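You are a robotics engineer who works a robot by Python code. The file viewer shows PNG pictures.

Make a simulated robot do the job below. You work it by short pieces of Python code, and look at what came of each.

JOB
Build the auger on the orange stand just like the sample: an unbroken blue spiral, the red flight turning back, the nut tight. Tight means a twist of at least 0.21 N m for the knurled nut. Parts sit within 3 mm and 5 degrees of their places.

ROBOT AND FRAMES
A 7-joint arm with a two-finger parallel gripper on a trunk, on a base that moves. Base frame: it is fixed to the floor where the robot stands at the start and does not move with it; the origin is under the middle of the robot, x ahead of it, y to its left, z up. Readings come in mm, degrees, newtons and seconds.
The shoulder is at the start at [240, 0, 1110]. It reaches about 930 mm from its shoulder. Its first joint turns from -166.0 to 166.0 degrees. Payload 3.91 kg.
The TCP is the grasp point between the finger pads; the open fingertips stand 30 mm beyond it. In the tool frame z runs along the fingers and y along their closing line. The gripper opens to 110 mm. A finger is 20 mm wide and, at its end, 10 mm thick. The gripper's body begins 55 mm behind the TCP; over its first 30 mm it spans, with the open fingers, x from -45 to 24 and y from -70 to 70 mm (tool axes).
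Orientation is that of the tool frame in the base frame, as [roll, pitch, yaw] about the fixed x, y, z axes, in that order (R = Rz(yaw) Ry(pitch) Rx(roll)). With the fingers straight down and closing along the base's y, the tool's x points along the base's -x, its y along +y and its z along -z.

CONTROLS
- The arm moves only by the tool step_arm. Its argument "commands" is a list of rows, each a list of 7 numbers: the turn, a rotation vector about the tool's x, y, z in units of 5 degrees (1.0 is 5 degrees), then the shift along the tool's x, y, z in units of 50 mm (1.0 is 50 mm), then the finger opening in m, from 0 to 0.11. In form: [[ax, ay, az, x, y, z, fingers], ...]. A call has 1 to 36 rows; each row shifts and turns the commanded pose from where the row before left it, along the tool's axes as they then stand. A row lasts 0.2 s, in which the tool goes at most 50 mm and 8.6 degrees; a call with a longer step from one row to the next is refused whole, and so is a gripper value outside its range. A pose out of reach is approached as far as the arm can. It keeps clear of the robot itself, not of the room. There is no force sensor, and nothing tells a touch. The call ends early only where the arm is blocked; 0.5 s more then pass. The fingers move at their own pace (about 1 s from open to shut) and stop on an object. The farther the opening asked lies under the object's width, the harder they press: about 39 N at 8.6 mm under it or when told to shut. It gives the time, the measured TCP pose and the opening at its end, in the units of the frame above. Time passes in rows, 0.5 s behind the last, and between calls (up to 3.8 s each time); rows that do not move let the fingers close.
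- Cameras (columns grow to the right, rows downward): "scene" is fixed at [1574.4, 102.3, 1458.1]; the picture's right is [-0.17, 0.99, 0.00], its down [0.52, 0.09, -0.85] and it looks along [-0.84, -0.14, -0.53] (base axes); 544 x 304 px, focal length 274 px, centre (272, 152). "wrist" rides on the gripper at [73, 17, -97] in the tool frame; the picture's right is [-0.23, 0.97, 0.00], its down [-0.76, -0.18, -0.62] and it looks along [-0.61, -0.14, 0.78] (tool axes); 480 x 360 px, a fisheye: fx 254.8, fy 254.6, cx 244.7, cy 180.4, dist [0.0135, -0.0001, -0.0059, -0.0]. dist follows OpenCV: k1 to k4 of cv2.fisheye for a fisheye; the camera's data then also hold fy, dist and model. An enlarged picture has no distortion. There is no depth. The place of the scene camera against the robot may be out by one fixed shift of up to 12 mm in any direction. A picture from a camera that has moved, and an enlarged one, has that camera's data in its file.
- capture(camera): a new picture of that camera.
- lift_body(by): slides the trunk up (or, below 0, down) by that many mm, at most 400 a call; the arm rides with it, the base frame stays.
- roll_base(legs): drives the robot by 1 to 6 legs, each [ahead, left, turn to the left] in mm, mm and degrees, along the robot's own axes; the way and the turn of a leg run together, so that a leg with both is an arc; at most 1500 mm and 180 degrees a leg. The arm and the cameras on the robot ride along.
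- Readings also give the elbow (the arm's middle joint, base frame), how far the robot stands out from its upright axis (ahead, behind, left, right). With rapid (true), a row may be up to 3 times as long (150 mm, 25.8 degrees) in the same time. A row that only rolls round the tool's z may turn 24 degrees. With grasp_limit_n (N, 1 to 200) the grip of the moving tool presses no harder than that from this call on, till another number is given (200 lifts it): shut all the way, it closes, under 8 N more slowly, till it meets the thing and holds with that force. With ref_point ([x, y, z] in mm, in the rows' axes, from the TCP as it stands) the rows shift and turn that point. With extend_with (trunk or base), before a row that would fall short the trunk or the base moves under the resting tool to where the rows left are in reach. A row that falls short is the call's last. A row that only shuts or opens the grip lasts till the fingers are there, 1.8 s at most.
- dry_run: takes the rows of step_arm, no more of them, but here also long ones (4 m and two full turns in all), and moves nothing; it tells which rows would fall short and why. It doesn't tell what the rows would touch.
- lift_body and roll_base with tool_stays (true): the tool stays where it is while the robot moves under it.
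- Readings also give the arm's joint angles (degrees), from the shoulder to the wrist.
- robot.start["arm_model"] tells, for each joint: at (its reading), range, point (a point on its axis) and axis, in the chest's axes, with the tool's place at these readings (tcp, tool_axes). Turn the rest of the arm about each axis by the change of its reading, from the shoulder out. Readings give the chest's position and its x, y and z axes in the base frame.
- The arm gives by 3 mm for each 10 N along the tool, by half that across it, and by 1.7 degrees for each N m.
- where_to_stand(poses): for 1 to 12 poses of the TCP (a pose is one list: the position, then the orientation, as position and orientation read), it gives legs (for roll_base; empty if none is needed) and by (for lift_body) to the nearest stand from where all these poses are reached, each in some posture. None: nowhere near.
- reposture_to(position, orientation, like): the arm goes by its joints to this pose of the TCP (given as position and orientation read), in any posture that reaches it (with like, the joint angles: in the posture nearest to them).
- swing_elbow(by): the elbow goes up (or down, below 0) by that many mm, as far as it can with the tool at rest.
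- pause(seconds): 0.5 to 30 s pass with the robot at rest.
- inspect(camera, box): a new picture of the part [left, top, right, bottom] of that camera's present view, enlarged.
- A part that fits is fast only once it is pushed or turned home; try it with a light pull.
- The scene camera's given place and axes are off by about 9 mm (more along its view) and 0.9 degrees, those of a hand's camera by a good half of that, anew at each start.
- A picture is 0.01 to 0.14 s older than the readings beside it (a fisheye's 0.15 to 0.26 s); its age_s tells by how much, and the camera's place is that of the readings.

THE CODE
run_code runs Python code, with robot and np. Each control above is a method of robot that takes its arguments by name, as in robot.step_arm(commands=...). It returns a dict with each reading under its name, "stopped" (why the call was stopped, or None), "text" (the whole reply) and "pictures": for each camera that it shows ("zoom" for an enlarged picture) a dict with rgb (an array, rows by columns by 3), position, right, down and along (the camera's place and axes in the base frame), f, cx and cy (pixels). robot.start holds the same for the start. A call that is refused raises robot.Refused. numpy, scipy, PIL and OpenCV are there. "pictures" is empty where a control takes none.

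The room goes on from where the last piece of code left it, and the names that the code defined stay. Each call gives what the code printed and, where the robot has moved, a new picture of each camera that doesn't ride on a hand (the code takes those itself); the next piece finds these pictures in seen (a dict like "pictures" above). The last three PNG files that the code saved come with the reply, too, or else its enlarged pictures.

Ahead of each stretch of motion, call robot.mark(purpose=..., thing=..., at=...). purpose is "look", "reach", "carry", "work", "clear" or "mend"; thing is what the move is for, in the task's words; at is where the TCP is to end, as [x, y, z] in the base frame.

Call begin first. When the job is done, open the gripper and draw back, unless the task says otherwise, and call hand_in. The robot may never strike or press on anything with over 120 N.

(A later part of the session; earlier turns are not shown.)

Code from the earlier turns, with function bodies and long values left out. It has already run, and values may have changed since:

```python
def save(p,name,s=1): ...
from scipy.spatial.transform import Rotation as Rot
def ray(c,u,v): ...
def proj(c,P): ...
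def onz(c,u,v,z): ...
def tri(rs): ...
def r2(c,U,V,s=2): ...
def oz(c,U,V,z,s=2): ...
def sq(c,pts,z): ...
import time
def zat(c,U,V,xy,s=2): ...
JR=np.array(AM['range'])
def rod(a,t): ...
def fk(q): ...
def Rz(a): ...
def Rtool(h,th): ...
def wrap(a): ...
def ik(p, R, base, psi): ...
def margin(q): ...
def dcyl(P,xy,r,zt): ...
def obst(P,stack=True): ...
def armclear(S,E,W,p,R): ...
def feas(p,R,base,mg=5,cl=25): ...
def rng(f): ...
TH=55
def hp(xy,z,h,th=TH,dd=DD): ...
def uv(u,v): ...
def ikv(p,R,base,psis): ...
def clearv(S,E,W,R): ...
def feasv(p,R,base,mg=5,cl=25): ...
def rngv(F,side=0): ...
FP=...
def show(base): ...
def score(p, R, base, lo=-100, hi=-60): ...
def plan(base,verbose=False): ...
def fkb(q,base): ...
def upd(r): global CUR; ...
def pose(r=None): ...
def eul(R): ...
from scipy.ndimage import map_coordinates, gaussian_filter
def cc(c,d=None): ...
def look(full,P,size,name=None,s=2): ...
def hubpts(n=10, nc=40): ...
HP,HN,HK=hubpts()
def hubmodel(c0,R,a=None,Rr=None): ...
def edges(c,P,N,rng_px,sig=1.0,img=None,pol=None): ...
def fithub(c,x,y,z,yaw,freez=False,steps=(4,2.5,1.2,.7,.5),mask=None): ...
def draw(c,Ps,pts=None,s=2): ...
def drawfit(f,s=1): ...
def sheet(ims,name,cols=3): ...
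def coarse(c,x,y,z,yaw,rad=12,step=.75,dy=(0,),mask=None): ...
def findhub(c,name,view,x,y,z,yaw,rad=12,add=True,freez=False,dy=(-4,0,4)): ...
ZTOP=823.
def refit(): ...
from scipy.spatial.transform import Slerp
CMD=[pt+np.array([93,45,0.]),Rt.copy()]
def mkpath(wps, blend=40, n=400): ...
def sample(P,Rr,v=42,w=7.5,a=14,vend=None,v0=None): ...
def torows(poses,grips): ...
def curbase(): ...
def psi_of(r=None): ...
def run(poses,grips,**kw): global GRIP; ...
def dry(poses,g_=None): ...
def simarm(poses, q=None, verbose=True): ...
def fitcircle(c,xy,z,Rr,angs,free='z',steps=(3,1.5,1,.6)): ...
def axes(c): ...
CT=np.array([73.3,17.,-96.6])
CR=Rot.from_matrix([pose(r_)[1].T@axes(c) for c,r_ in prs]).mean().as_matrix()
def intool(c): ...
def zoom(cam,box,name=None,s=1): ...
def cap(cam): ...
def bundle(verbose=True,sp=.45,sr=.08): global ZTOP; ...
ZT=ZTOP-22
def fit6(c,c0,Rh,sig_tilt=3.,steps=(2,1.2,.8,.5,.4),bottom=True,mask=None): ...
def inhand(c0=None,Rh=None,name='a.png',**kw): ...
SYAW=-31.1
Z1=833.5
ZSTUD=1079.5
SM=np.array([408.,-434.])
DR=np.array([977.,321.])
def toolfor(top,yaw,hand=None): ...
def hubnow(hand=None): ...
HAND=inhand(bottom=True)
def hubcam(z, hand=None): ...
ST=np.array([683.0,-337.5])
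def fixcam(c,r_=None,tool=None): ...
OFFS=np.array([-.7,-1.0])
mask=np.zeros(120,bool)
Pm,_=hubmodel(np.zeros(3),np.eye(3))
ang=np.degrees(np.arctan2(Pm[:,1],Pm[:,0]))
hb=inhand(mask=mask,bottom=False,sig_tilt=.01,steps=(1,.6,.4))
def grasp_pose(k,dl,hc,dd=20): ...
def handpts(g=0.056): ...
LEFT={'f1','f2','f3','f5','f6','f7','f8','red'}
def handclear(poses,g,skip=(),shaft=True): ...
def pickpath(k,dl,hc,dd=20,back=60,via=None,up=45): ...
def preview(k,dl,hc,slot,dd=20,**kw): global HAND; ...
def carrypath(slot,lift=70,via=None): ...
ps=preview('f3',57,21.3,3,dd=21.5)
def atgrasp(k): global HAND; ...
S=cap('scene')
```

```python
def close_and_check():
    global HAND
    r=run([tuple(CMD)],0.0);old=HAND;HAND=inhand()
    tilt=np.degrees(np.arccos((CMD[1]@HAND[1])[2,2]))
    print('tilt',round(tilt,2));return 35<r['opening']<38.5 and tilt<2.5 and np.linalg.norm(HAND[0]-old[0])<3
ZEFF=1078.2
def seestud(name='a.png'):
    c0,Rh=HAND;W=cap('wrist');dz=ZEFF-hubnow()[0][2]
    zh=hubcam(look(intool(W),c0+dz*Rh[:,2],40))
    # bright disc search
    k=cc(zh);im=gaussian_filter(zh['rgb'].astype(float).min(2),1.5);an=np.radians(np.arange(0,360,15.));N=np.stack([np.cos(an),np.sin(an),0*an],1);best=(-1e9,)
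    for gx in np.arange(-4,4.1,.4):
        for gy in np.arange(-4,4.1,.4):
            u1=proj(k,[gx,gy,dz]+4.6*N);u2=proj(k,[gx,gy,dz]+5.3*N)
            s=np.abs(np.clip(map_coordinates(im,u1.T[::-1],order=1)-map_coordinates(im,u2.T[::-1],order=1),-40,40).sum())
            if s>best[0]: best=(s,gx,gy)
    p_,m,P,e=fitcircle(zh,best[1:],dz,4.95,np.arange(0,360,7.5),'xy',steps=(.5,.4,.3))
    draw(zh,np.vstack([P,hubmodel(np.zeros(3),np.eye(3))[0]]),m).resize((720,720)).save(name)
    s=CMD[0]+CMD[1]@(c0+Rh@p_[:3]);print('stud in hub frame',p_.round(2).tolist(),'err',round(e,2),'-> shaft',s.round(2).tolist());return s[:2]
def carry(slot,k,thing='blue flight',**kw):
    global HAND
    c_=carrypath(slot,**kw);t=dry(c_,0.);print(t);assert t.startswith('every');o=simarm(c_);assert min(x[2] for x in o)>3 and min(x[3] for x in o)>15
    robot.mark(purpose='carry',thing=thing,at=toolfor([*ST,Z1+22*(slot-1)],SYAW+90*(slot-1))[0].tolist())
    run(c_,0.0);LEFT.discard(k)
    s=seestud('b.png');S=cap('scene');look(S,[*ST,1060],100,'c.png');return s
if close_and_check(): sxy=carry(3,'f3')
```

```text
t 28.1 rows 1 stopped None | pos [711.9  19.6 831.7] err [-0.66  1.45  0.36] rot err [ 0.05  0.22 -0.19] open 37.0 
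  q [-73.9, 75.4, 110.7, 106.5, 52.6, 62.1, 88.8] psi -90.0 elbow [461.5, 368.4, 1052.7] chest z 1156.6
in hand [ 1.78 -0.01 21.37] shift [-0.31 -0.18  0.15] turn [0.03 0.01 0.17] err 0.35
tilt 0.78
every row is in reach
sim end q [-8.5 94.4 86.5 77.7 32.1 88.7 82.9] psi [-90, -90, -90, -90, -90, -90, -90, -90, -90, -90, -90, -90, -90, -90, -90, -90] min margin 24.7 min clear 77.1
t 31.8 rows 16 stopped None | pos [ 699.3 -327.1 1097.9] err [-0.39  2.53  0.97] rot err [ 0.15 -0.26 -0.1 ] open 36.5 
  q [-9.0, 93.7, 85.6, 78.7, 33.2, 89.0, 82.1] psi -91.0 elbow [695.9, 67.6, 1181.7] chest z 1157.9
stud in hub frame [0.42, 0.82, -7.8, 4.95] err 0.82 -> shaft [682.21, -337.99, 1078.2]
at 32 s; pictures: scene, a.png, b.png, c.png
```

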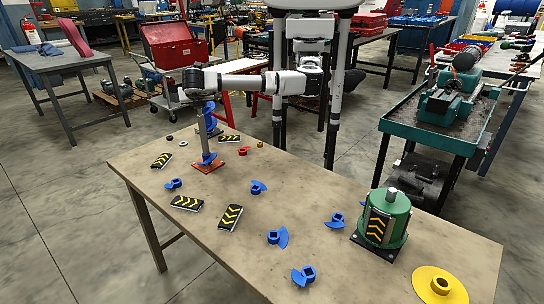

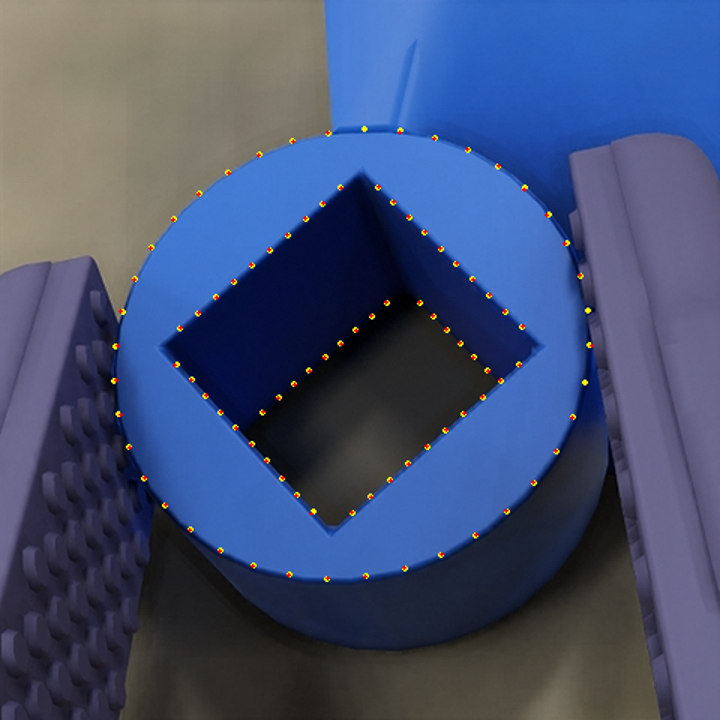

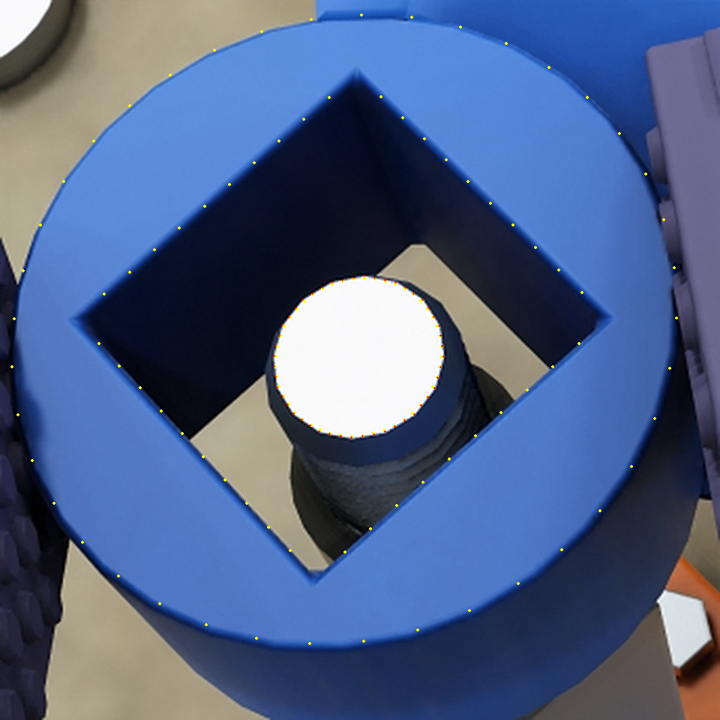

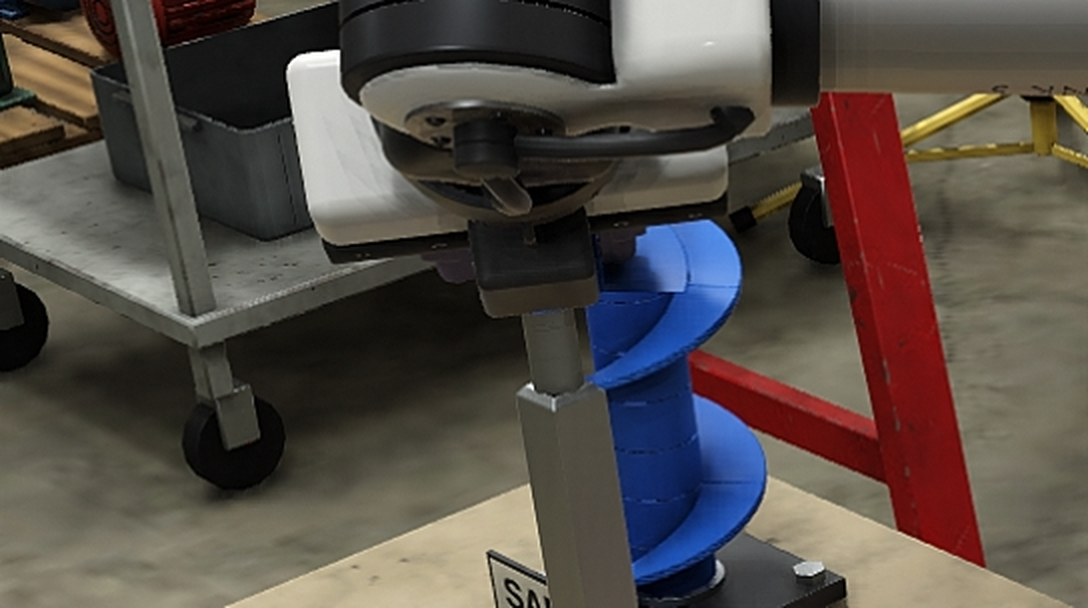

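```python
def slide(slot,sxy,yaw=None,zend=None,v=30):
    yaw=SYAW+90*(slot-1) if yaw is None else yaw
    zend=Z1+22*(slot-1)+.3 if zend is None else zend
    z0=hubnow()[0][2];zs=[z0-7,z0-19,1057,1051,1045];zs=[z for z in zs if z>zend+1]
    z=zs[-1];st=6
    while z>zend+1e-6:
        st=min(st+8,v,max(3.,np.sqrt(2*7*(z-zend))*.72));z=max(zend,z-st)
        if z-zend<1.5: z=zend
        zs.append(z)
    ps=[toolfor([*sxy,z],yaw) for z in zs];t=dry(ps,0.);print(t,np.round(zs));assert t.startswith('every')
    o=simarm(ps);assert min(x[2] for x in o)>3 and min(x[3] for x in o)>15
    run(ps,0.0)
    W=cap('wrist');c0,Rh=HAND;zh=hubcam(look(intool(W),c0-8*Rh[:,2],80));draw(zh,hubmodel(np.zeros(3),np.eye(3))[0]).resize((720,720)).save('b.png')
    S=cap('scene');look(S,[*ST,zend-20],100,'c.png')
slide(3,(682.4,-337.9))
```

```text
every row is in reach [1079. 1067. 1057. 1051. 1045. 1031. 1009.  979.  952.  929.  909.  894.  883.  878.]
sim end q [-7.3 78.2 97.7 73.5 43.9 81.4 96.1] psi [-91, -91, -91, -91, -91, -91, -91, -91, -91, -91, -91, -91, -91, -91] min margin 26.5 min clear 67.8
t 34.9 rows 14 stopped None | pos [ 698.2 -328.7  890.8] err [-0.89  1.33  2.07] rot err [ 0.12  0.06 -0.36] open 36.5 
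  q [-7.5, 78.4, 97.2, 74.2, 44.1, 81.8, 95.5] psi -91.5 elbow [686.6, 58.2, 1076.7] chest z 1153.3
at 35 s; pictures: scene, b.png, c.png
```

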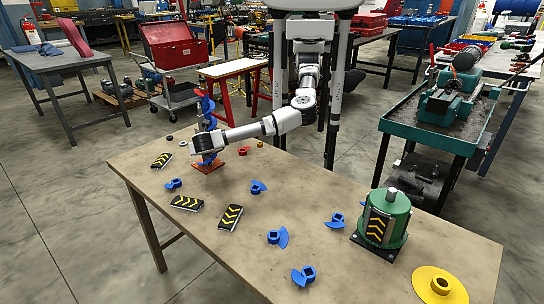

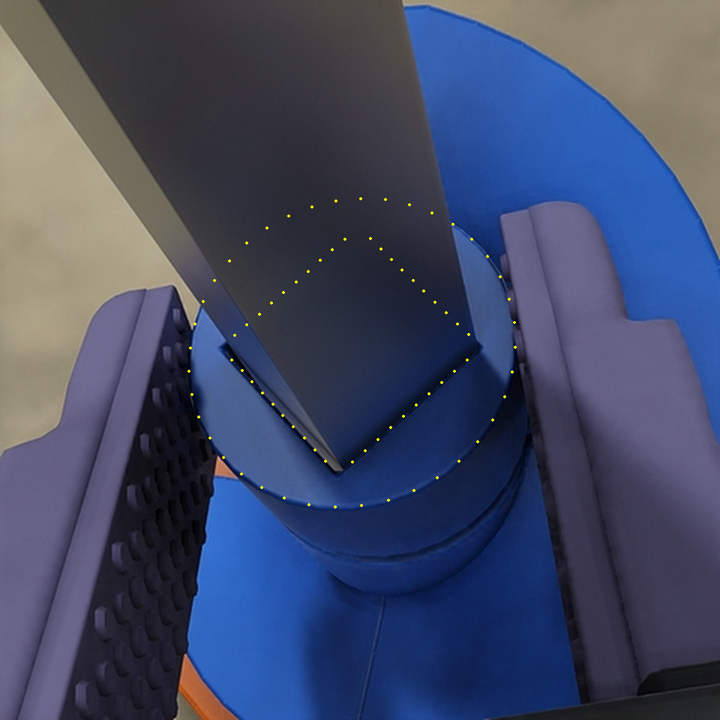

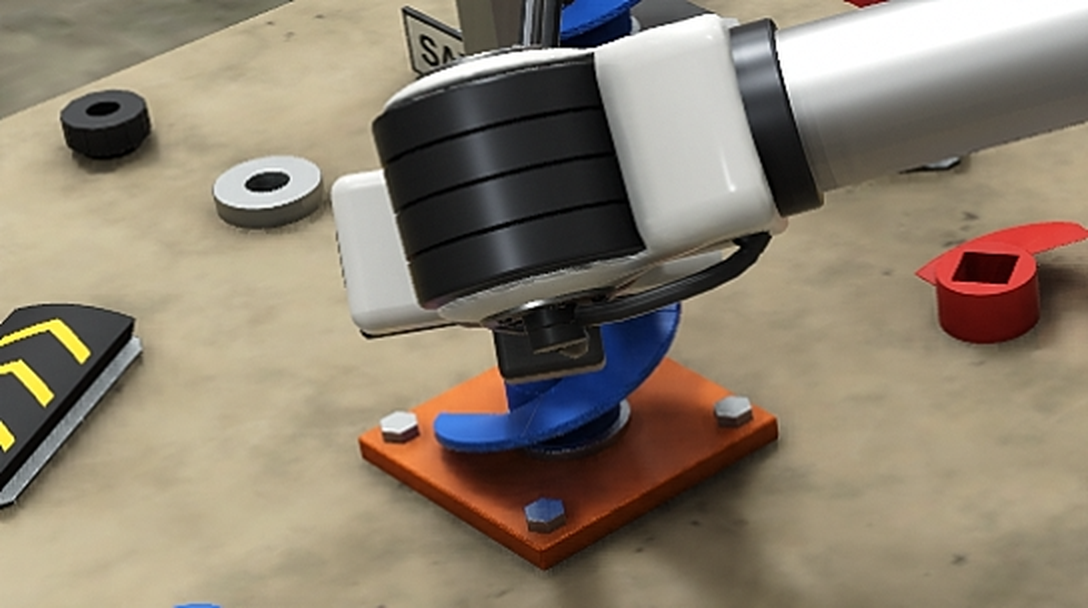

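```python
ps=preview('f5',8,17.5,4)
```

```text
pick rows 23 every row is in reach {'shaft': 14, 'table': 4}
sim end q [-97.4  83.4 115.8 100.   50.5  19.6  60.6] psi [-91, -91, -91, -91, -91, -91, -91, -90, -89, -88, -87, -86, -85, -84, -83, -82, -81, -80, -78, -76, -76, -77, -78] min margin 29.4 min clear 61.4
carry rows 22 {'shaft': 5, 'table': 15}
sim end q [-28.  105.4  92.5 108.8  33.   41.5  55.9] psi [-77, -76, -75, -75, -75, -75, -75, -75, -75, -75, -75, -75, -75, -75, -75, -75, -76, -76, -76, -76, -76, -76] min margin 15.4 min clear 72.8
down {'shaft': 5}
sim end q [-24.4  90.1 109.3 105.8  42.6  31.8  67.1] psi [-76, -76, -76, -76, -77, -78, -78] min margin 19.4 min clear 67.0
all: every row is in reach
at 35 s; pictures: scene
```

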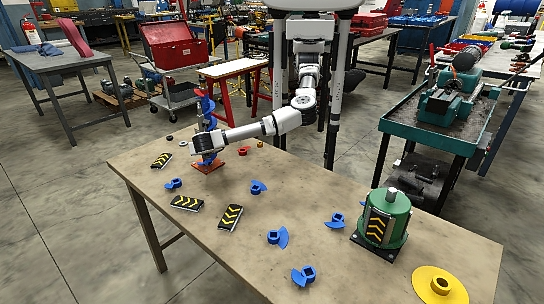

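```python
def release_and_reach(ps,k,thing='blue flight',g=0.056):
    robot.mark(purpose='clear',thing='blue flight',at=CMD[0].tolist())
    run([tuple(CMD)],g)
    robot.mark(purpose='reach',thing=thing,at=ps[-1][0].tolist())
    r=run(ps,g)
    atgrasp(k);S=cap('scene');look(S,[*ST,900],170,'c.png')
release_and_reach(ps,'f5')
```

```text
t 35.9 rows 1 stopped None | pos [ 698.5 -327.6  887.6] err [-0.59  2.43 -1.13] rot err [ 0.07  0.03 -0.38] open 56.0 
  q [-7.5, 78.3, 97.2, 74.1, 44.2, 81.8, 95.6] psi -91.5 elbow [686.6, 58.2, 1076.7] chest z 1153.2
t 41.0 rows 23 stopped None | pos [799.1 330.3 827.2] err [0.31 2.2  0.52] rot err [0.2  0.02 0.16] open 56.0 
  q [-97.7, 82.5, 115.4, 99.6, 52.5, 20.2, 59.5] psi -79.0 elbow [318.9, 401.7, 1092.8] chest z 1156.4
in hand [ 3.6   1.38 19.17] shift [ 1.57 -1.18 -2.47] turn [ 0.06 -0.64  0.05] err 0.37
hub seen at (array([814.3, 319.3, 818.6]), np.float64(-33.16167967880675)) tool-frame top [ 3.6  1.4 19.2]
at 41 s; pictures: scene, a.png, c.png
```

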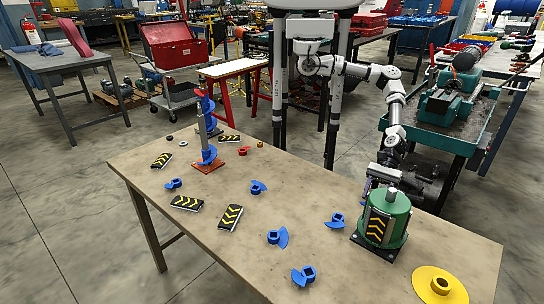

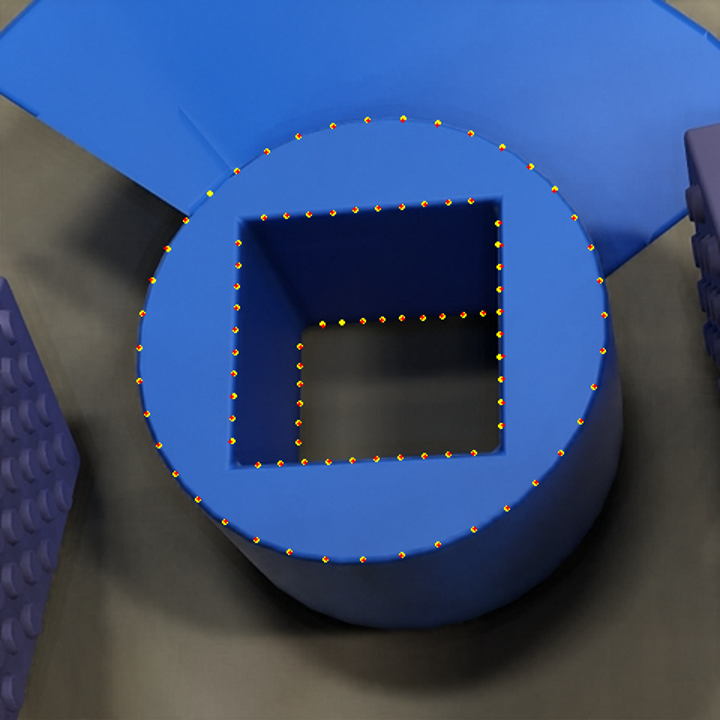

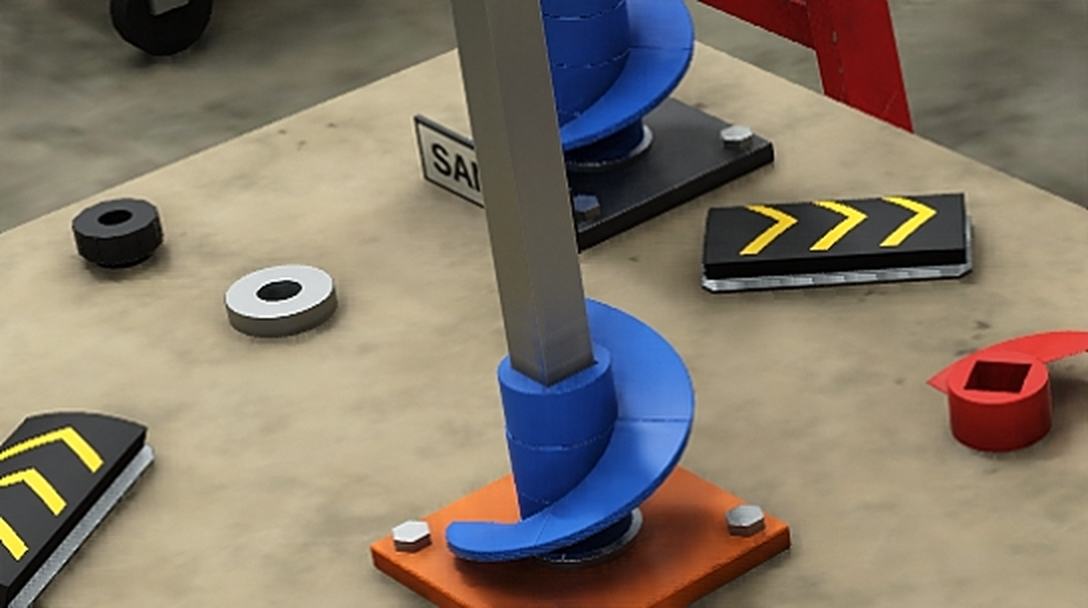

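```python
def close_and_check():
    global HAND
    r=run([tuple(CMD)],0.0);old=HAND;HAND=inhand(steps=(3,2,1.2,.8,.5,.4))
    zb_=(CMD[1]@HAND[1])[:,2];tilt=np.degrees(np.arccos(zb_[2]))
    if tilt<1.5:
        ax=np.cross(zb_,[0,0,1.]);HAND=(HAND[0],CMD[1].T@Rot.from_rotvec(ax*.6).as_matrix()@CMD[1]@HAND[1])
    print('tilt',round(tilt,2));return 35<r['opening']<38.5 and tilt<2.5 and np.linalg.norm(HAND[0]-old[0])<3
ST=np.array([682.7,-337.7])
if close_and_check(): sxy=carry(4,'f5')
```

```text
t 42.2 rows 1 stopped None | pos [798.1 329.  826.7] err [-0.69  0.9   0.02] rot err [0.2  0.02 0.16] open 36.8 
  q [-97.6, 82.6, 115.5, 99.7, 52.6, 20.0, 59.4] psi -79.0 elbow [317.3, 399.4, 1096.6] chest z 1156.4
in hand [ 4.36 -0.3  18.27] shift [-0.52  1.63  1.14] turn [-0.14 -0.2  -0.63] err 0.46
tilt 0.84
every row is in reach
sim end q [-28.3 104.4  92.  109.3  35.5  41.4  53.8] psi [-78, -77, -76, -76, -76, -76, -76, -76, -76, -76, -76, -76, -76, -76, -76, -76, -77, -77, -77, -77, -77, -77] min margin 16.4 min clear 72.8
t 47.0 rows 22 stopped None | pos [ 688.4 -320.6 1092.6] err [-0.68  0.88 -0.41] rot err [ 0.28 -0.03  0.12] open 36.8 
  q [-28.5, 103.4, 90.9, 109.8, 37.9, 42.1, 51.6] psi -78.5 elbow [655.9, 182.4, 1237.5] chest z 1154.9
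stud in hub frame [-1.61, -0.28, -7.8, 4.95] err 0.28 -> shaft [683.29, -336.18, 1078.2]
at 47 s; pictures: scene, a.png, b.png, c.png
```

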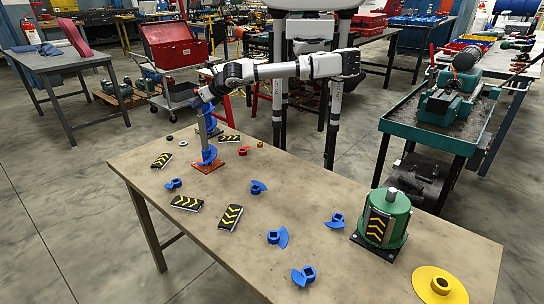

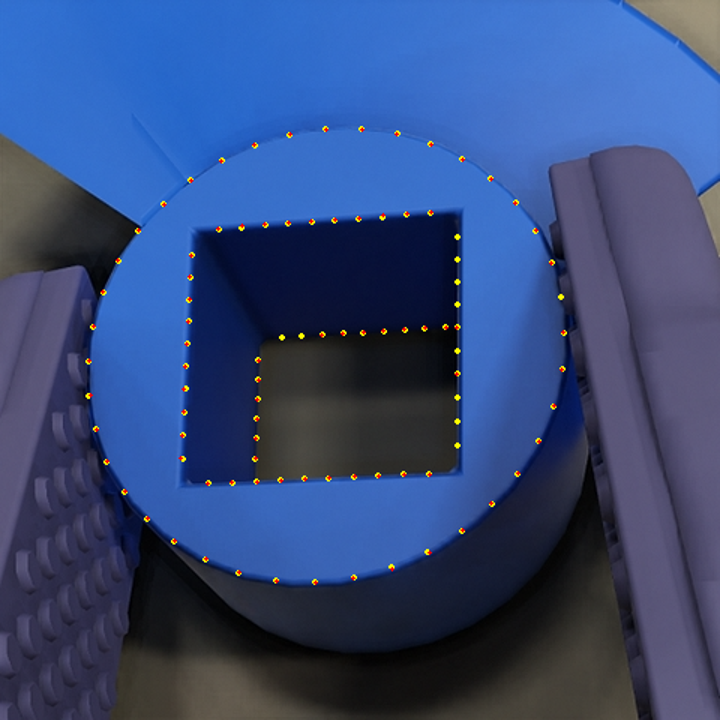

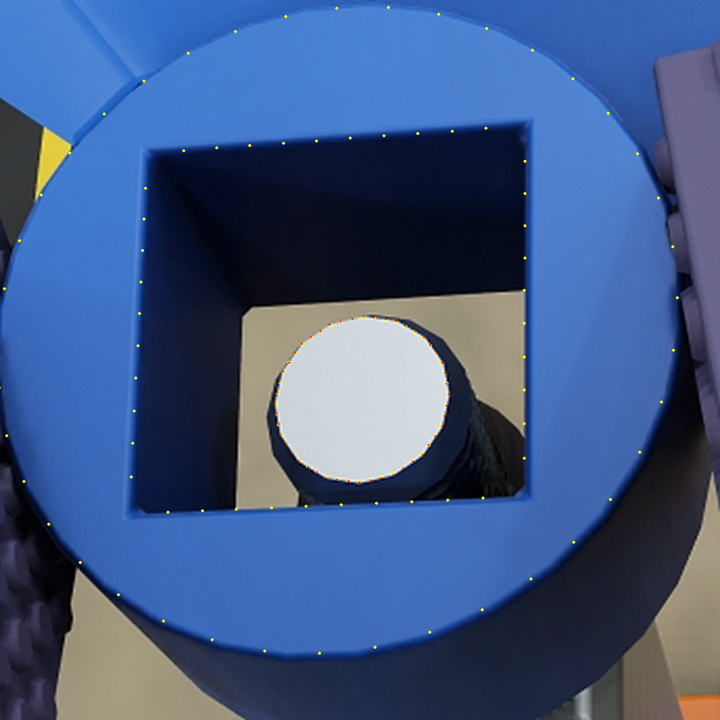

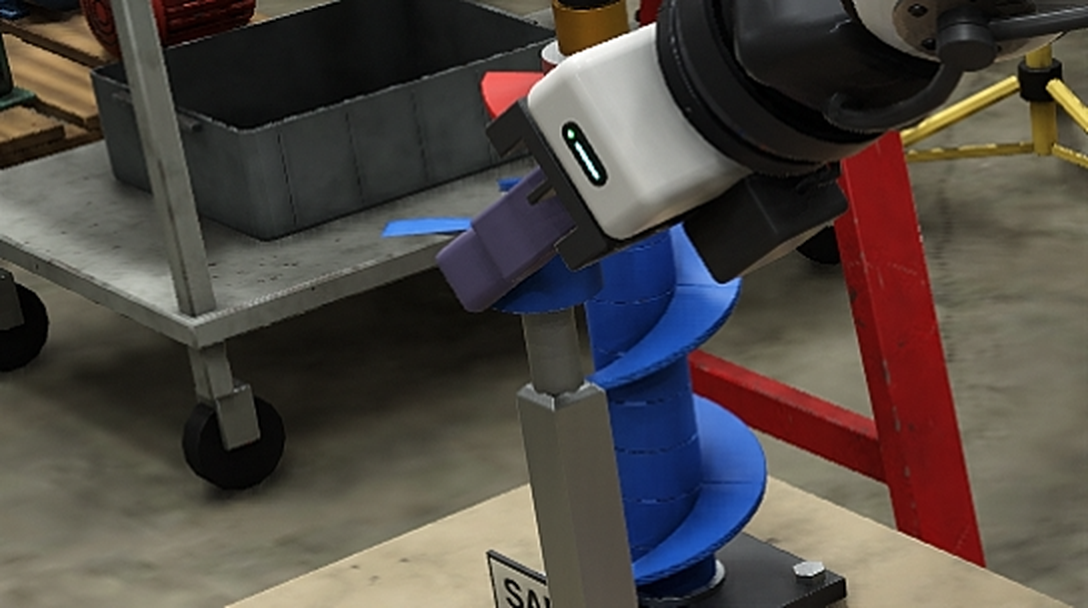

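```python
slide(4,(683.1,-336.7))
ps=preview('f7',237,21.0,5,dd=21.5)
```

```text
every row is in reach [1079. 1067. 1057. 1051. 1045. 1031. 1009.  981.  957.  936.  920.  908.  900.]
sim end q [-25.1  89.3 108.9 106.5  45.6  31.8  64.6] psi [-79, -79, -79, -79, -79, -79, -79, -79, -79, -79, -79, -79, -79] min margin 21.5 min clear 68.6
t 50.0 rows 13 stopped None | pos [ 689.7 -319.5  906.3] err [ 0.22  0.98 -0.51] rot err [-0.02  0.03  0.2 ] open 36.8 
  q [-25.7, 87.9, 107.6, 106.6, 48.5, 33.0, 62.4] psi -81.0 elbow [671.7, 173.3, 1130.8] chest z 1154.4
pick rows 17 every row is in reach {'shaft': 14, 'table': 8}
sim end q [-28.9 104.9 145.4  86.7  33.5 -17.8  20.8] psi [-81, -81, -81, -79, -77, -75, -72, -69, -65, -61, -56, -46, -39, -33, -34, -35, -36] min margin 1.1 min clear 65.8
carry rows 23 {'shaft': 5, 'table': 19}
sim end q [-9.1 93.2 84.8 78.8 33.3 88.5 81.9] psi [-36, -35, -36, -44, -54, -64, -71, -76, -80, -83, -85, -87, -88, -89, -90, -91, -92, -92, -92, -92, -92, -92, -92] min margin 2.1 min clear 77.0
down {'shaft': 5}
sim end q [-8.7 81.1 94.6 77.1 42.3 82.1 92.4] psi [-92, -92, -92, -92, -92, -92, -92] min margin 27.0 min clear 68.2
all: every row is in reach
at 50 s; pictures: scene, b.png, c.png
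```

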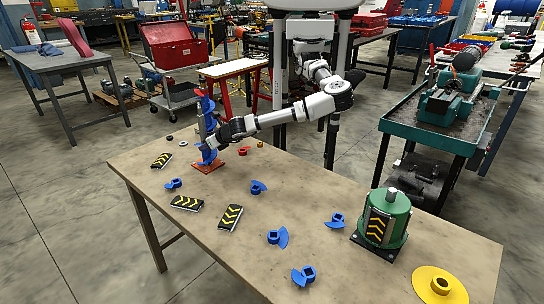

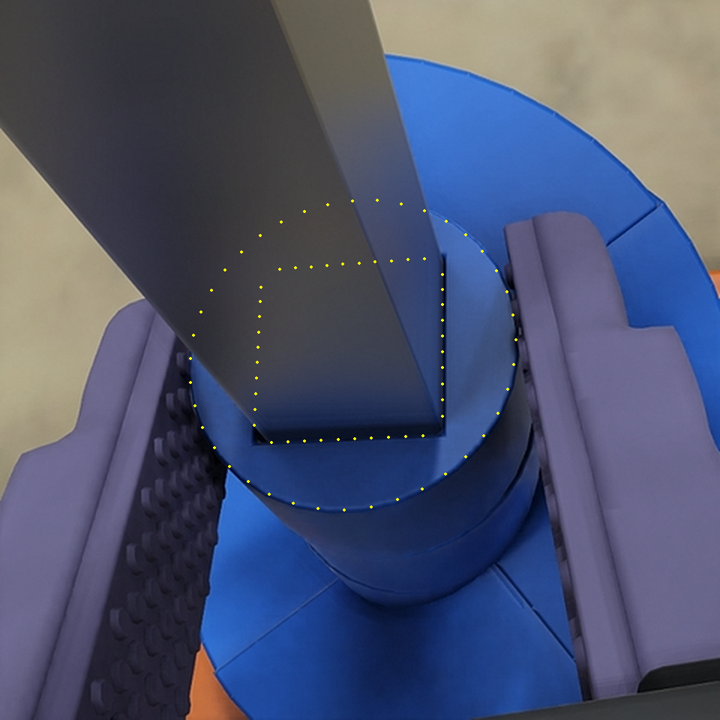

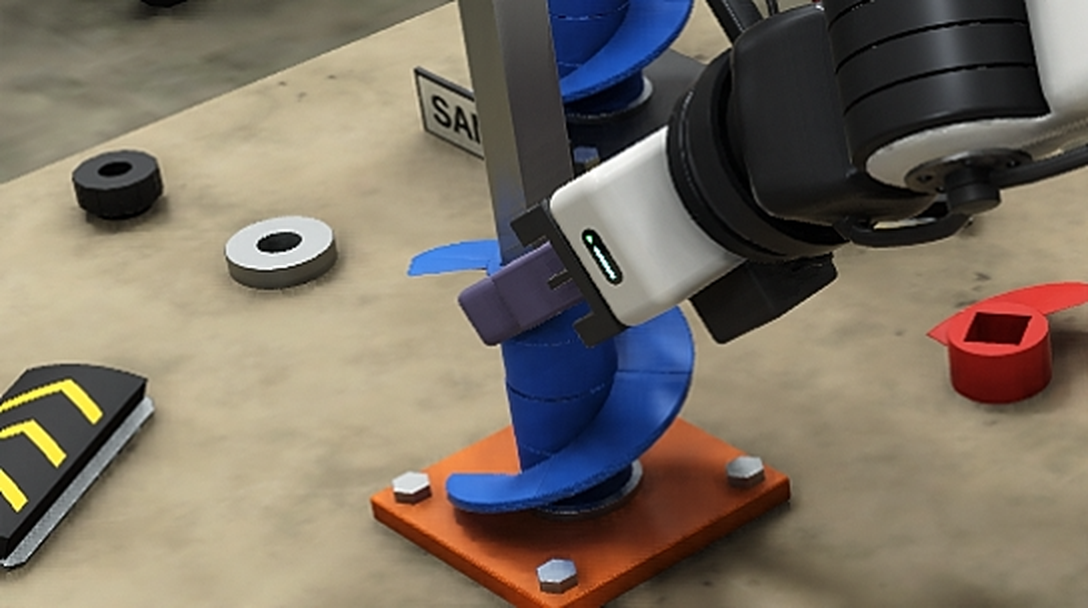

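```python
def simplan(seq,usedry=True):
    global HAND
    sv=[CMD[0].copy(),CMD[1].copy()];hs=HAND;q=np.array(CUR['joint angles']);left=set(LEFT);allp=[]
    for k,dl,hc,slot,dd in seq:
        ps=pickpath(k,dl,hc,dd);h1=handclear(ps,.056,skip=(k,));o=simarm(ps,q,False);CMD[:]=ps[-1]
        HAND=(CMD[1].T@(np.array([*(np.array(FP[k][:2])+OFFS),ZTOP])-CMD[0]),CMD[1].T@Rz(FP[k][2]))
        c_=carrypath(slot);h2=handclear(c_,.037,skip=(k,));o2=simarm(c_,o[-1][0],False);CMD[:]=c_[-1]
        dn=sample(*mkpath([toolfor([*ST,Z1+22*(slot-1)],SYAW+90*(slot-1))]));o3=simarm(dn,o2[-1][0],False);CMD[:]=dn[-1];q=o3[-1][0];LEFT.discard(k)
        al=o+o2+o3;Q=np.array([a_[0] for a_ in al])
        print(k,dl,slot,'rows',len(ps),len(c_),'pick q',o[-1][0].round(0),o[-1][1],'place q',q.round(0),o3[-1][1],'margins',[round(min(a_[2] for a_ in oo)) for oo in (o,o2,o3)],'clear',round(min(a_[3] for a_ in al)),'jump',round(np.abs(np.diff(Q,axis=0)).max()),h1,h2)
    CMD[:]=sv;HAND=hs;LEFT.update(left)
print('A');simplan([('f7',237,21,5,21.5),('f2',203,17.5,6,20),('f8',57,21.3,7,21.5),('f6',8,17.5,8,20)])
print('B');simplan([('f6',5,17.5,5,20),('f7',210,17.5,6,20),('f2',57,21.3,7,21.5),('f8',57,21.3,8,21.5)])
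print('C');simplan([('f6',5,17.5,5,20),('f7',210,17.5,6,20),('f8',57,21.3,7,21.5),('f2',52,20.5,8,21.5)])
```

```text
A
f7 237 5 rows 17 23 pick q [-29. 105. 145.  87.  34. -18.  21.] -36.0 place q [-9. 81. 95. 77. 42. 82. 92.] -92.0 margins [1, 2, 27] clear 66 jump 33 {'shaft': 14, 'table': 8} {'shaft': 5, 'table': 19}
f2 203 6 rows 27 20 pick q [-14. 104. 138. 122. -27. -80.  38.] -49.0 place q [-24. 107. 115. 117.  31.  10.  60.] -62.0 margins [5, -2, 7] clear 61 jump 131 {'shaft': 14, 'table': 4} {'shaft': 5, 'table': 15}
f8 57 7 rows 20 25 pick q [-28.  94. 139.  59. -22. -10.  71.] -44.0 place q [ -1. 108. 124.  79.   4.  74. 113.] -52.0 margins [7, 1, 7] clear 53 jump 24 {'shaft': 14, 'table': 8} {'shaft': 5, 'table': 20}
f6 8 8 rows 24 20 pick q [-76.  84. 117. 103. -28. -18. 123.] -78.0 place q [-23. 109. 111. 109.  13.  30.  81.] -62.0 margins [8, 1, 6] clear 61 jump 27 {'shaft': 14, 'drum': 0, 'table': 4} {'shaft': 5, 'drum': 4, 'table': 15}
B
f6 5 5 rows 18 21 pick q [-58. 106. 142. 101.  48. -20.  21.] -40.0 place q [  1. 105. 117. 130. -31. -83.  58.] -64.0 margins [5, 1, 5] clear 61 jump 22 {'shaft': 14, 'drum': 0, 'table': 4} {'shaft': 5, 'drum': 0, 'table': 14}
f7 210 6 rows 18 18 pick q [-41.  87. 121.  69.  10.  23.  85.] -65.0 place q [-20. 115. 122. 121.  78.  -4.   3.] -52.0 margins [7, 1, 3] clear 43 jump 33 {'shaft': 8, 'table': 4} {'shaft': 5, 'table': 15}
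f2 57 7 rows 12 15 pick q [-29.  72.  95.  59.  51.  95. 110.] -95.0 place q [-9. 82. 90. 79. 43. 85. 88.] -95.0 margins [12, 17, 26] clear 66 jump 19 {'shaft': 14, 'table': 8} {'shaft': 5, 'table': 19}
f8 57 8 rows 25 21 pick q [-26.  96. 144.  59. -10.  -9.  54.] -38.0 place q [-26. 101. 102. 134. -35. -42. 105.] -75.0 margins [1, 1, 10] clear 53 jump 40 {'shaft': 14, 'table': 8} {'shaft': 5, 'table': 20}
C
f6 5 5 rows 18 21 pick q [-58. 106. 142. 101.  48. -20.  21.] -40.0 place q [  1. 105. 117. 130. -31. -83.  58.] -64.0 margins [5, 1, 5] clear 61 jump 22 {'shaft': 14, 'drum': 0, 'table': 4} {'shaft': 5, 'drum': 0, 'table': 14}
f7 210 6 rows 18 18 pick q [-41.  87. 121.  69.  10.  23.  85.] -65.0 place q [-20. 115. 122. 121.  78.  -4.   3.] -52.0 margins [7, 1, 3] clear 43 jump 33 {'shaft': 8, 'table': 4} {'shaft': 5, 'table': 15}
f8 57 7 rows 20 25 pick q [-26.  96. 144.  59. -10.  -9.  54.] -38.0 place q [ -7.  96. 106.  79.  24.  77.  99.] -74.0 margins [1, 1, 20] clear 53 jump 22 {'shaft': 14, 'table': 8} {'shaft': 5, 'table': 20}
f2 52 8 rows 12 16 pick q [-24.  82. 113.  55.  34.  92. 121.] -73.0 place q [-28.  98. 101. 133. 140.  38. -64.] -78.0 margins [22, 1, 13] clear 65 jump 42 {'shaft': 14, 'table': 7} {'shaft': 5, 'table': 19}
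at 50 s; pictures: none, as the robot has not moved
```

```python
def headof(R): return np.degrees(np.arctan2(R[1,2],R[0,2]))
def mixR(Ra,Rb,g,dth=0):
    R=Slerp([0,1],Rot.from_matrix([Ra,Rb]))(g).as_matrix();return R@rod(np.array([0,1.,0]),np.radians(-dth))
def pickvia(k,dl,hc,dd,f,zv,g,dth):
    pg,Rg=grasp_pose(k,dl,hc,dd);a_=CMD[0]-60*CMD[1][:,2];pv=a_+(pg-a_)*f;pv[2]=zv;return [(pv,mixR(CMD[1],Rg,g,dth))]
def carryvia(slot,f,zv,g,dth):
    pe,Re=toolfor([*ST,1115],SYAW+90*(slot-1));pv=CMD[0]+(pe-CMD[0])*f;pv[2]=zv;return [(pv,mixR(CMD[1],Re,g,dth))]
def cost(o,q0,n):
    Q=np.array([q0]+[a_[0] for a_ in o]);d_=np.abs(np.diff(Q,axis=0))
    return max(0,9-min(a_[2] for a_ in o))*6+max(0,d_.max()-20)*1.5+max(0,35-min(a_[3] for a_ in o))*3+n*1.5+np.linalg.norm(d_,axis=1).sum()*.03
def bestpick(k,dl,hc,dd,q,opts=None):
    best=None
    for v in [None]+[(.55,zv,g,dth) for zv in (910,960) for g in (.3,.55,.8) for dth in (-10,0,15,30)]:
        ps=pickpath(k,dl,hc,dd,via=v and pickvia(k,dl,hc,dd,*v));hc_=handclear(ps,.056,skip=(k,));hc_.pop('table',0);sh=hc_.pop('shaft',99)
        if sh<8 or min(list(hc_.values())+[99])<15: continue
        o=simarm(ps,q,False);c_=cost(o,q,len(ps))
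        if best is None or c_<best[0]: best=(c_,v,ps,o,hc_)
    return best
def bestcarry(k,slot,q):
    best=None
    for v in [None]+[(f,zv,g,dth) for f,zv in ((.35,920),(.35,980),(.55,980),(.55,1040)) for g in (.3,.55,.8) for dth in (-10,0,15,30)]:
        ps=carrypath(slot,via=v and carryvia(slot,*v));hc_=handclear(ps,.037,skip=(k,));hc_.pop('table',0);hc_.pop('shaft',99)
        if len(ps)>36 or min(list(hc_.values())+[99])<15: continue
        o=simarm(ps,q,False);c_=cost(o,q,len(ps))
        if best is None or c_<best[0]: best=(c_,v,ps,o,hc_)
    return best
def rep(b_,q):
    Q=np.array([q]+[a_[0] for a_ in b_[3]]);return 'cost %d via %s rows %d margin %d jump %d clear %d q %s psi %d %s'%(b_[0],b_[1],len(b_[2]),min(a_[2] for a_ in b_[3]),np.abs(np.diff(Q,axis=0)).max(),min(a_[3] for a_ in b_[3]),Q[-1].round(0),b_[3][-1][1],b_[4])
def simplan(seq):
    global HAND
    sv=[CMD[0].copy(),CMD[1].copy()];hs=HAND;q=np.array(CUR['joint angles']);left=set(LEFT)
    try:
      for k,dl,hc,slot,dd in seq:
        b1=bestpick(k,dl,hc,dd,q)
        if b1 is None: print(k,'no pick');break
        print(k,'pick ',rep(b1,q));q=b1[3][-1][0];CMD[:]=b1[2][-1]
        HAND=(CMD[1].T@(np.array([*(np.array(FP[k][:2])+OFFS),ZTOP])-CMD[0]),CMD[1].T@Rz(FP[k][2]))
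        b2=bestcarry(k,slot,q);print(k,'carry',rep(b2,q));q=b2[3][-1][0];CMD[:]=b2[2][-1]
        dn=sample(*mkpath([toolfor([*ST,Z1+22*(slot-1)],SYAW+90*(slot-1))]));o3=simarm(dn,q,False);CMD[:]=dn[-1];q=o3[-1][0];LEFT.discard(k);print('   down margin',round(min(a_[2] for a_ in o3)),q.round(0))
    finally:
      CMD[:]=sv;HAND=hs;LEFT.update(left)
t0=time.time()
print('A');simplan([('f7',237,21,5,21.5),('f2',203,17.5,6,20),('f8',57,21.3,7,21.5),('f6',25,17.5,8,20)]);print(time.time()-t0)
```

```text
A
f7 pick  cost 29 via (0.55, 960, 0.55, 0) rows 17 margin 11 jump 15 clear 65 q [-36.  99. 135.  87.  14. -14.  51.] psi -49 {}
f7 carry cost 39 via None rows 23 margin 12 jump 6 clear 77 q [ -9. 103.  97.  79.  20.  84.  91.] psi -76 {}
   down margin 21 [ -7.  91. 107.  77.  28.  76. 101.]
f2 pick  cost 47 via (0.55, 910, 0.8, 0) rows 27 margin 9 jump 9 clear 61 q [-19.  99. 133. 122. -24. -83.  44.] psi -57 {}
f2 carry cost 64 via (0.35, 980, 0.8, -10) rows 23 margin 4 jump 13 clear 72 q [-31. 116.  97. 118.  33.  22.  43.] psi -64 {}
   down margin 9 [-25. 105. 114. 117.  40.  11.  52.]
f8 pick  cost 42 via (0.55, 910, 0.55, -10) rows 20 margin 7 jump 12 clear 53 q [-29.  94. 138.  59. -24. -10.  74.] psi -45 {}
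Traceback (most recent call last):
  File "code54", line 43, in <module>
    print('A');simplan([('f7',237,21,5,21.5),('f2',203,17.5,6,20),('f8',57,21.3,7,21.5),('f6',25,17.5,8,20)]);print(time.time()-t0)
               ~~~~~~~^^^^^^^^^^^^^^^^^^^^^^^^^^^^^^^^^^^^^^^^^^^^^^^^^^^^^^^^^^^^^^^^^^^^^^^^^^^^^^^^^^^^^^^
  File "code54", line 38, in simplan
    b2=bestcarry(k,slot,q);print(k,'carry',rep(b2,q));q=b2[3][-1][0];CMD[:]=b2[2][-1]
  File "code54", line 24, in bestcarry
    o=simarm(ps,q,False);c_=cost(o,q,len(ps))
  File "code28", line 51, in simarm
    Q,S,E,W=ikv(p,R,b,ps);m=np.minimum(Q-JR[:,0],JR[:,1]-Q).min(2)
    ^^^^^^^
TypeError: cannot unpack non-iterable NoneType object
at 50 s; pictures: none, as the robot has not moved
```

```python
def simarm(poses,q=None,verbose=True):
    b=curbase();q=np.array(CUR['joint angles']) if q is None else q;ps=np.arange(-179,0,1.);out=[]
    for p,R in poses:
        o=ikv(p,R,b,ps)
        if o is None: out.append((q,0,-99,0));continue
        Q,S,E,W=o;m=np.minimum(Q-JR[:,0],JR[:,1]-Q).min(2)
        e=((Q-q)**2).sum(2)+1e4*np.maximum(0,1-m);k,i=np.unravel_index(e.argmin(),e.shape);q=Q[k,i]
        out.append((q,ps[i],m[k,i],clearv(S,E[i:i+1],W,R)[0]))
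    if verbose: print('sim end q',q,'psi',[int(o[1]) for o in out],'min margin',round(min(o[2] for o in out),1),'min clear',round(min(o[3] for o in out),1))
    return out
print('A');simplan([('f7',237,21,5,21.5),('f2',203,17.5,6,20),('f8',57,21.3,7,21.5),('f6',25,17.5,8,20)])
print('B');simplan([('f6',20,17.5,5,20),('f7',210,17.5,6,20),('f8',57,21.3,7,21.5),('f2',52,20.5,8,21.5)])
```

```text
A
f7 pick  cost 29 via (0.55, 960, 0.55, 0) rows 17 margin 11 jump 15 clear 65 q [-36.  99. 135.  87.  14. -14.  51.] psi -49 {}
f7 carry cost 39 via None rows 23 margin 12 jump 6 clear 77 q [ -9. 103.  97.  79.  20.  84.  91.] psi -76 {}
   down margin 21 [ -7.  91. 107.  77.  28.  76. 101.]
f2 pick  cost 47 via (0.55, 910, 0.8, 0) rows 27 margin 9 jump 9 clear 61 q [-19.  99. 133. 122. -24. -83.  44.] psi -57 {}
f2 carry cost 64 via (0.35, 980, 0.8, -10) rows 23 margin 4 jump 13 clear 72 q [-31. 116.  97. 118.  33.  22.  43.] psi -64 {}
   down margin 9 [-25. 105. 114. 117.  40.  11.  52.]
f8 pick  cost 42 via (0.55, 910, 0.55, -10) rows 20 margin 7 jump 12 clear 53 q [-29.  94. 138.  59. -24. -10.  74.] psi -45 {}
f8 carry cost 57 via (0.55, 1040, 0.55, 0) rows 25 margin 6 jump 7 clear 53 q [ -7. 111. 107.  79.  10.  82.  98.] psi -64 {}
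   down margin 14 [ -5. 102. 114.  79.  15.  75. 105.]
f6 no pick
B
f6 no pick
at 50 s; pictures: none, as the robot has not moved
```

```python
def planpick(k,dl,hc,dd):
    q=np.array(CUR['joint angles']);b1=bestpick(k,dl,hc,dd,q);print(rep(b1,q));t=dry(b1[2]);print(t);assert t.startswith('every');return b1[2]
def carry(slot,k,thing='blue flight'):
    q=np.array(CUR['joint angles']);b2=bestcarry(k,slot,q);print(rep(b2,q));c_=b2[2]
    dn=[toolfor([*ST,Z1+22*(slot-1)],SYAW+90*(slot-1))]
    t=dry(c_+dn,0.);print(t);assert t.startswith('every')
    robot.mark(purpose='carry',thing=thing,at=dn[0][0].tolist())
    run(c_,0.0);LEFT.discard(k)
    s=seestud('b.png');S=cap('scene');look(S,[*ST,1060],100,'c.png');return s
ps=planpick('f7',237,21,21.5)
release_and_reach(ps,'f7')
```

```text
cost 29 via (0.55, 960, 0.55, 0) rows 17 margin 11 jump 15 clear 65 q [-36.  99. 135.  87.  14. -14.  51.] psi -49 {}
every row is in reach
t 50.8 rows 1 stopped None | pos [ 689.  -319.5  904.6] err [-0.48  0.98 -2.21] rot err [-0.02  0.03  0.2 ] open 55.6 
  q [-25.7, 87.7, 107.7, 106.6, 48.6, 32.9, 62.4] psi -81.0 elbow [672.0, 174.4, 1128.3] chest z 1153.9
t 54.8 rows 17 stopped None | pos [1017.8   14.   831.4] err [0.99 1.93 0.36] rot err [ 0.11 -0.17 -0.12] open 55.6 
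  q [-33.7, 101.5, 138.4, 86.6, 23.5, -14.8, 37.9] psi -44.0 elbow [645.7, 225.6, 1200.2] chest z 1153.5
in hand [ 0.86  1.89 19.57] shift [-0.99  1.94 -0.59] turn [-0.26  0.14  0.2 ] err 0.3
hub seen at (array([1030.8,    3.1,  820.5]), np.float64(97.26787023840453)) tool-frame top [ 0.9  1.9 19.6]
at 55 s; pictures: scene, a.png, c.png
```

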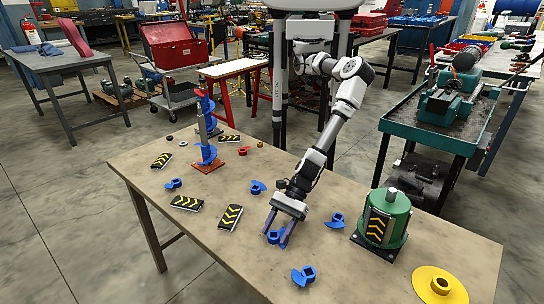

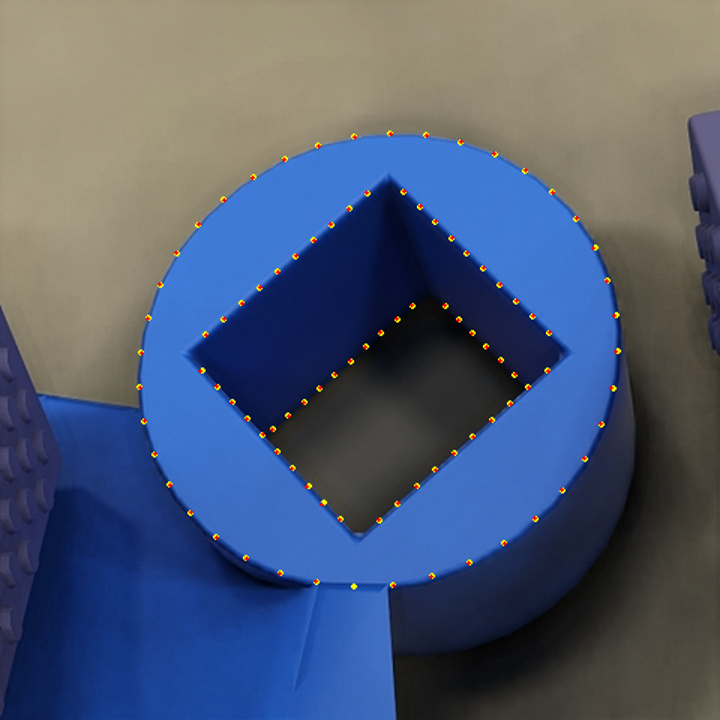

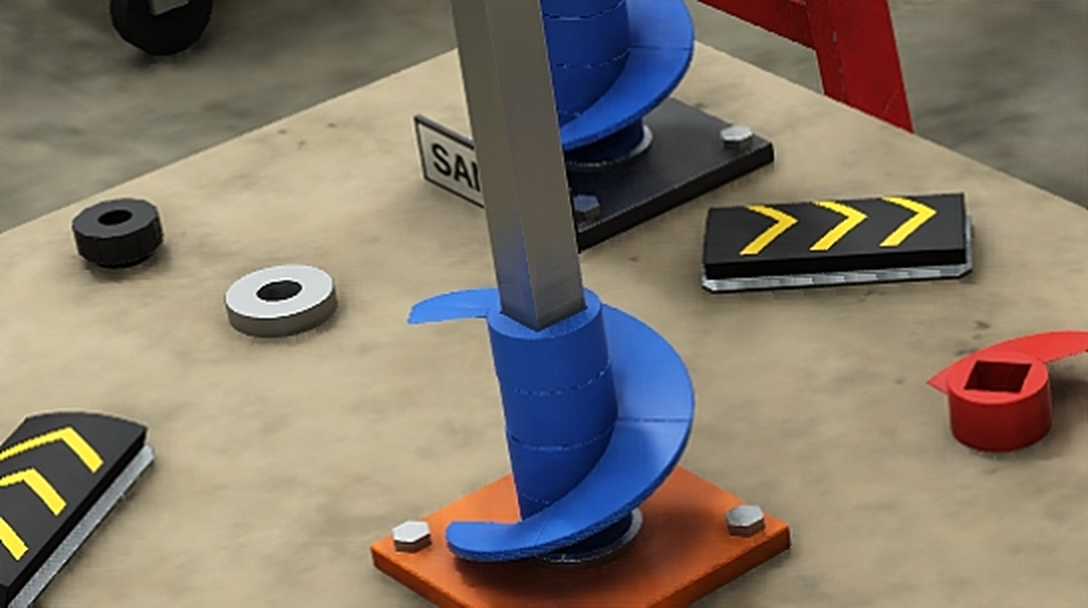

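```python
if close_and_check(): sxy=carry(5,'f7')
```

```text
t 55.9 rows 1 stopped None | pos [1016.9   13.4  830.6] err [ 0.09  1.33 -0.44] rot err [ 0.11 -0.17 -0.12] open 37.0 
  q [-33.6, 101.5, 138.4, 86.6, 23.4, -14.8, 37.9] psi -44.0 elbow [645.7, 225.6, 1200.2] chest z 1153.5
in hand [ 1.02 -0.06 19.5 ] shift [ 1.61 -1.1   0.17] turn [ 0.   -0.01  0.32] err 0.29
tilt 0.29
cost 44 via None rows 23 margin 8 jump 10 clear 77 q [ -9. 103.  97.  79.  20.  84.  91.] psi -76 {}
every row is in reach
t 60.9 rows 23 stopped None | pos [ 697.6 -329.5 1094.5] err [-0.02  1.06 -1.88] rot err [ 0.21 -0.22 -0.04] open 36.9 
  q [-9.3, 97.4, 90.6, 79.1, 28.1, 86.2, 86.2] psi -85.0 elbow [695.2, 70.1, 1202.7] chest z 1158.3
stud in hub frame [-0.9, 0.04, -7.8, 4.95] err 0.41 -> shaft [681.95, -337.2, 1078.2]
at 61 s; pictures: scene, a.png, b.png, c.png
```

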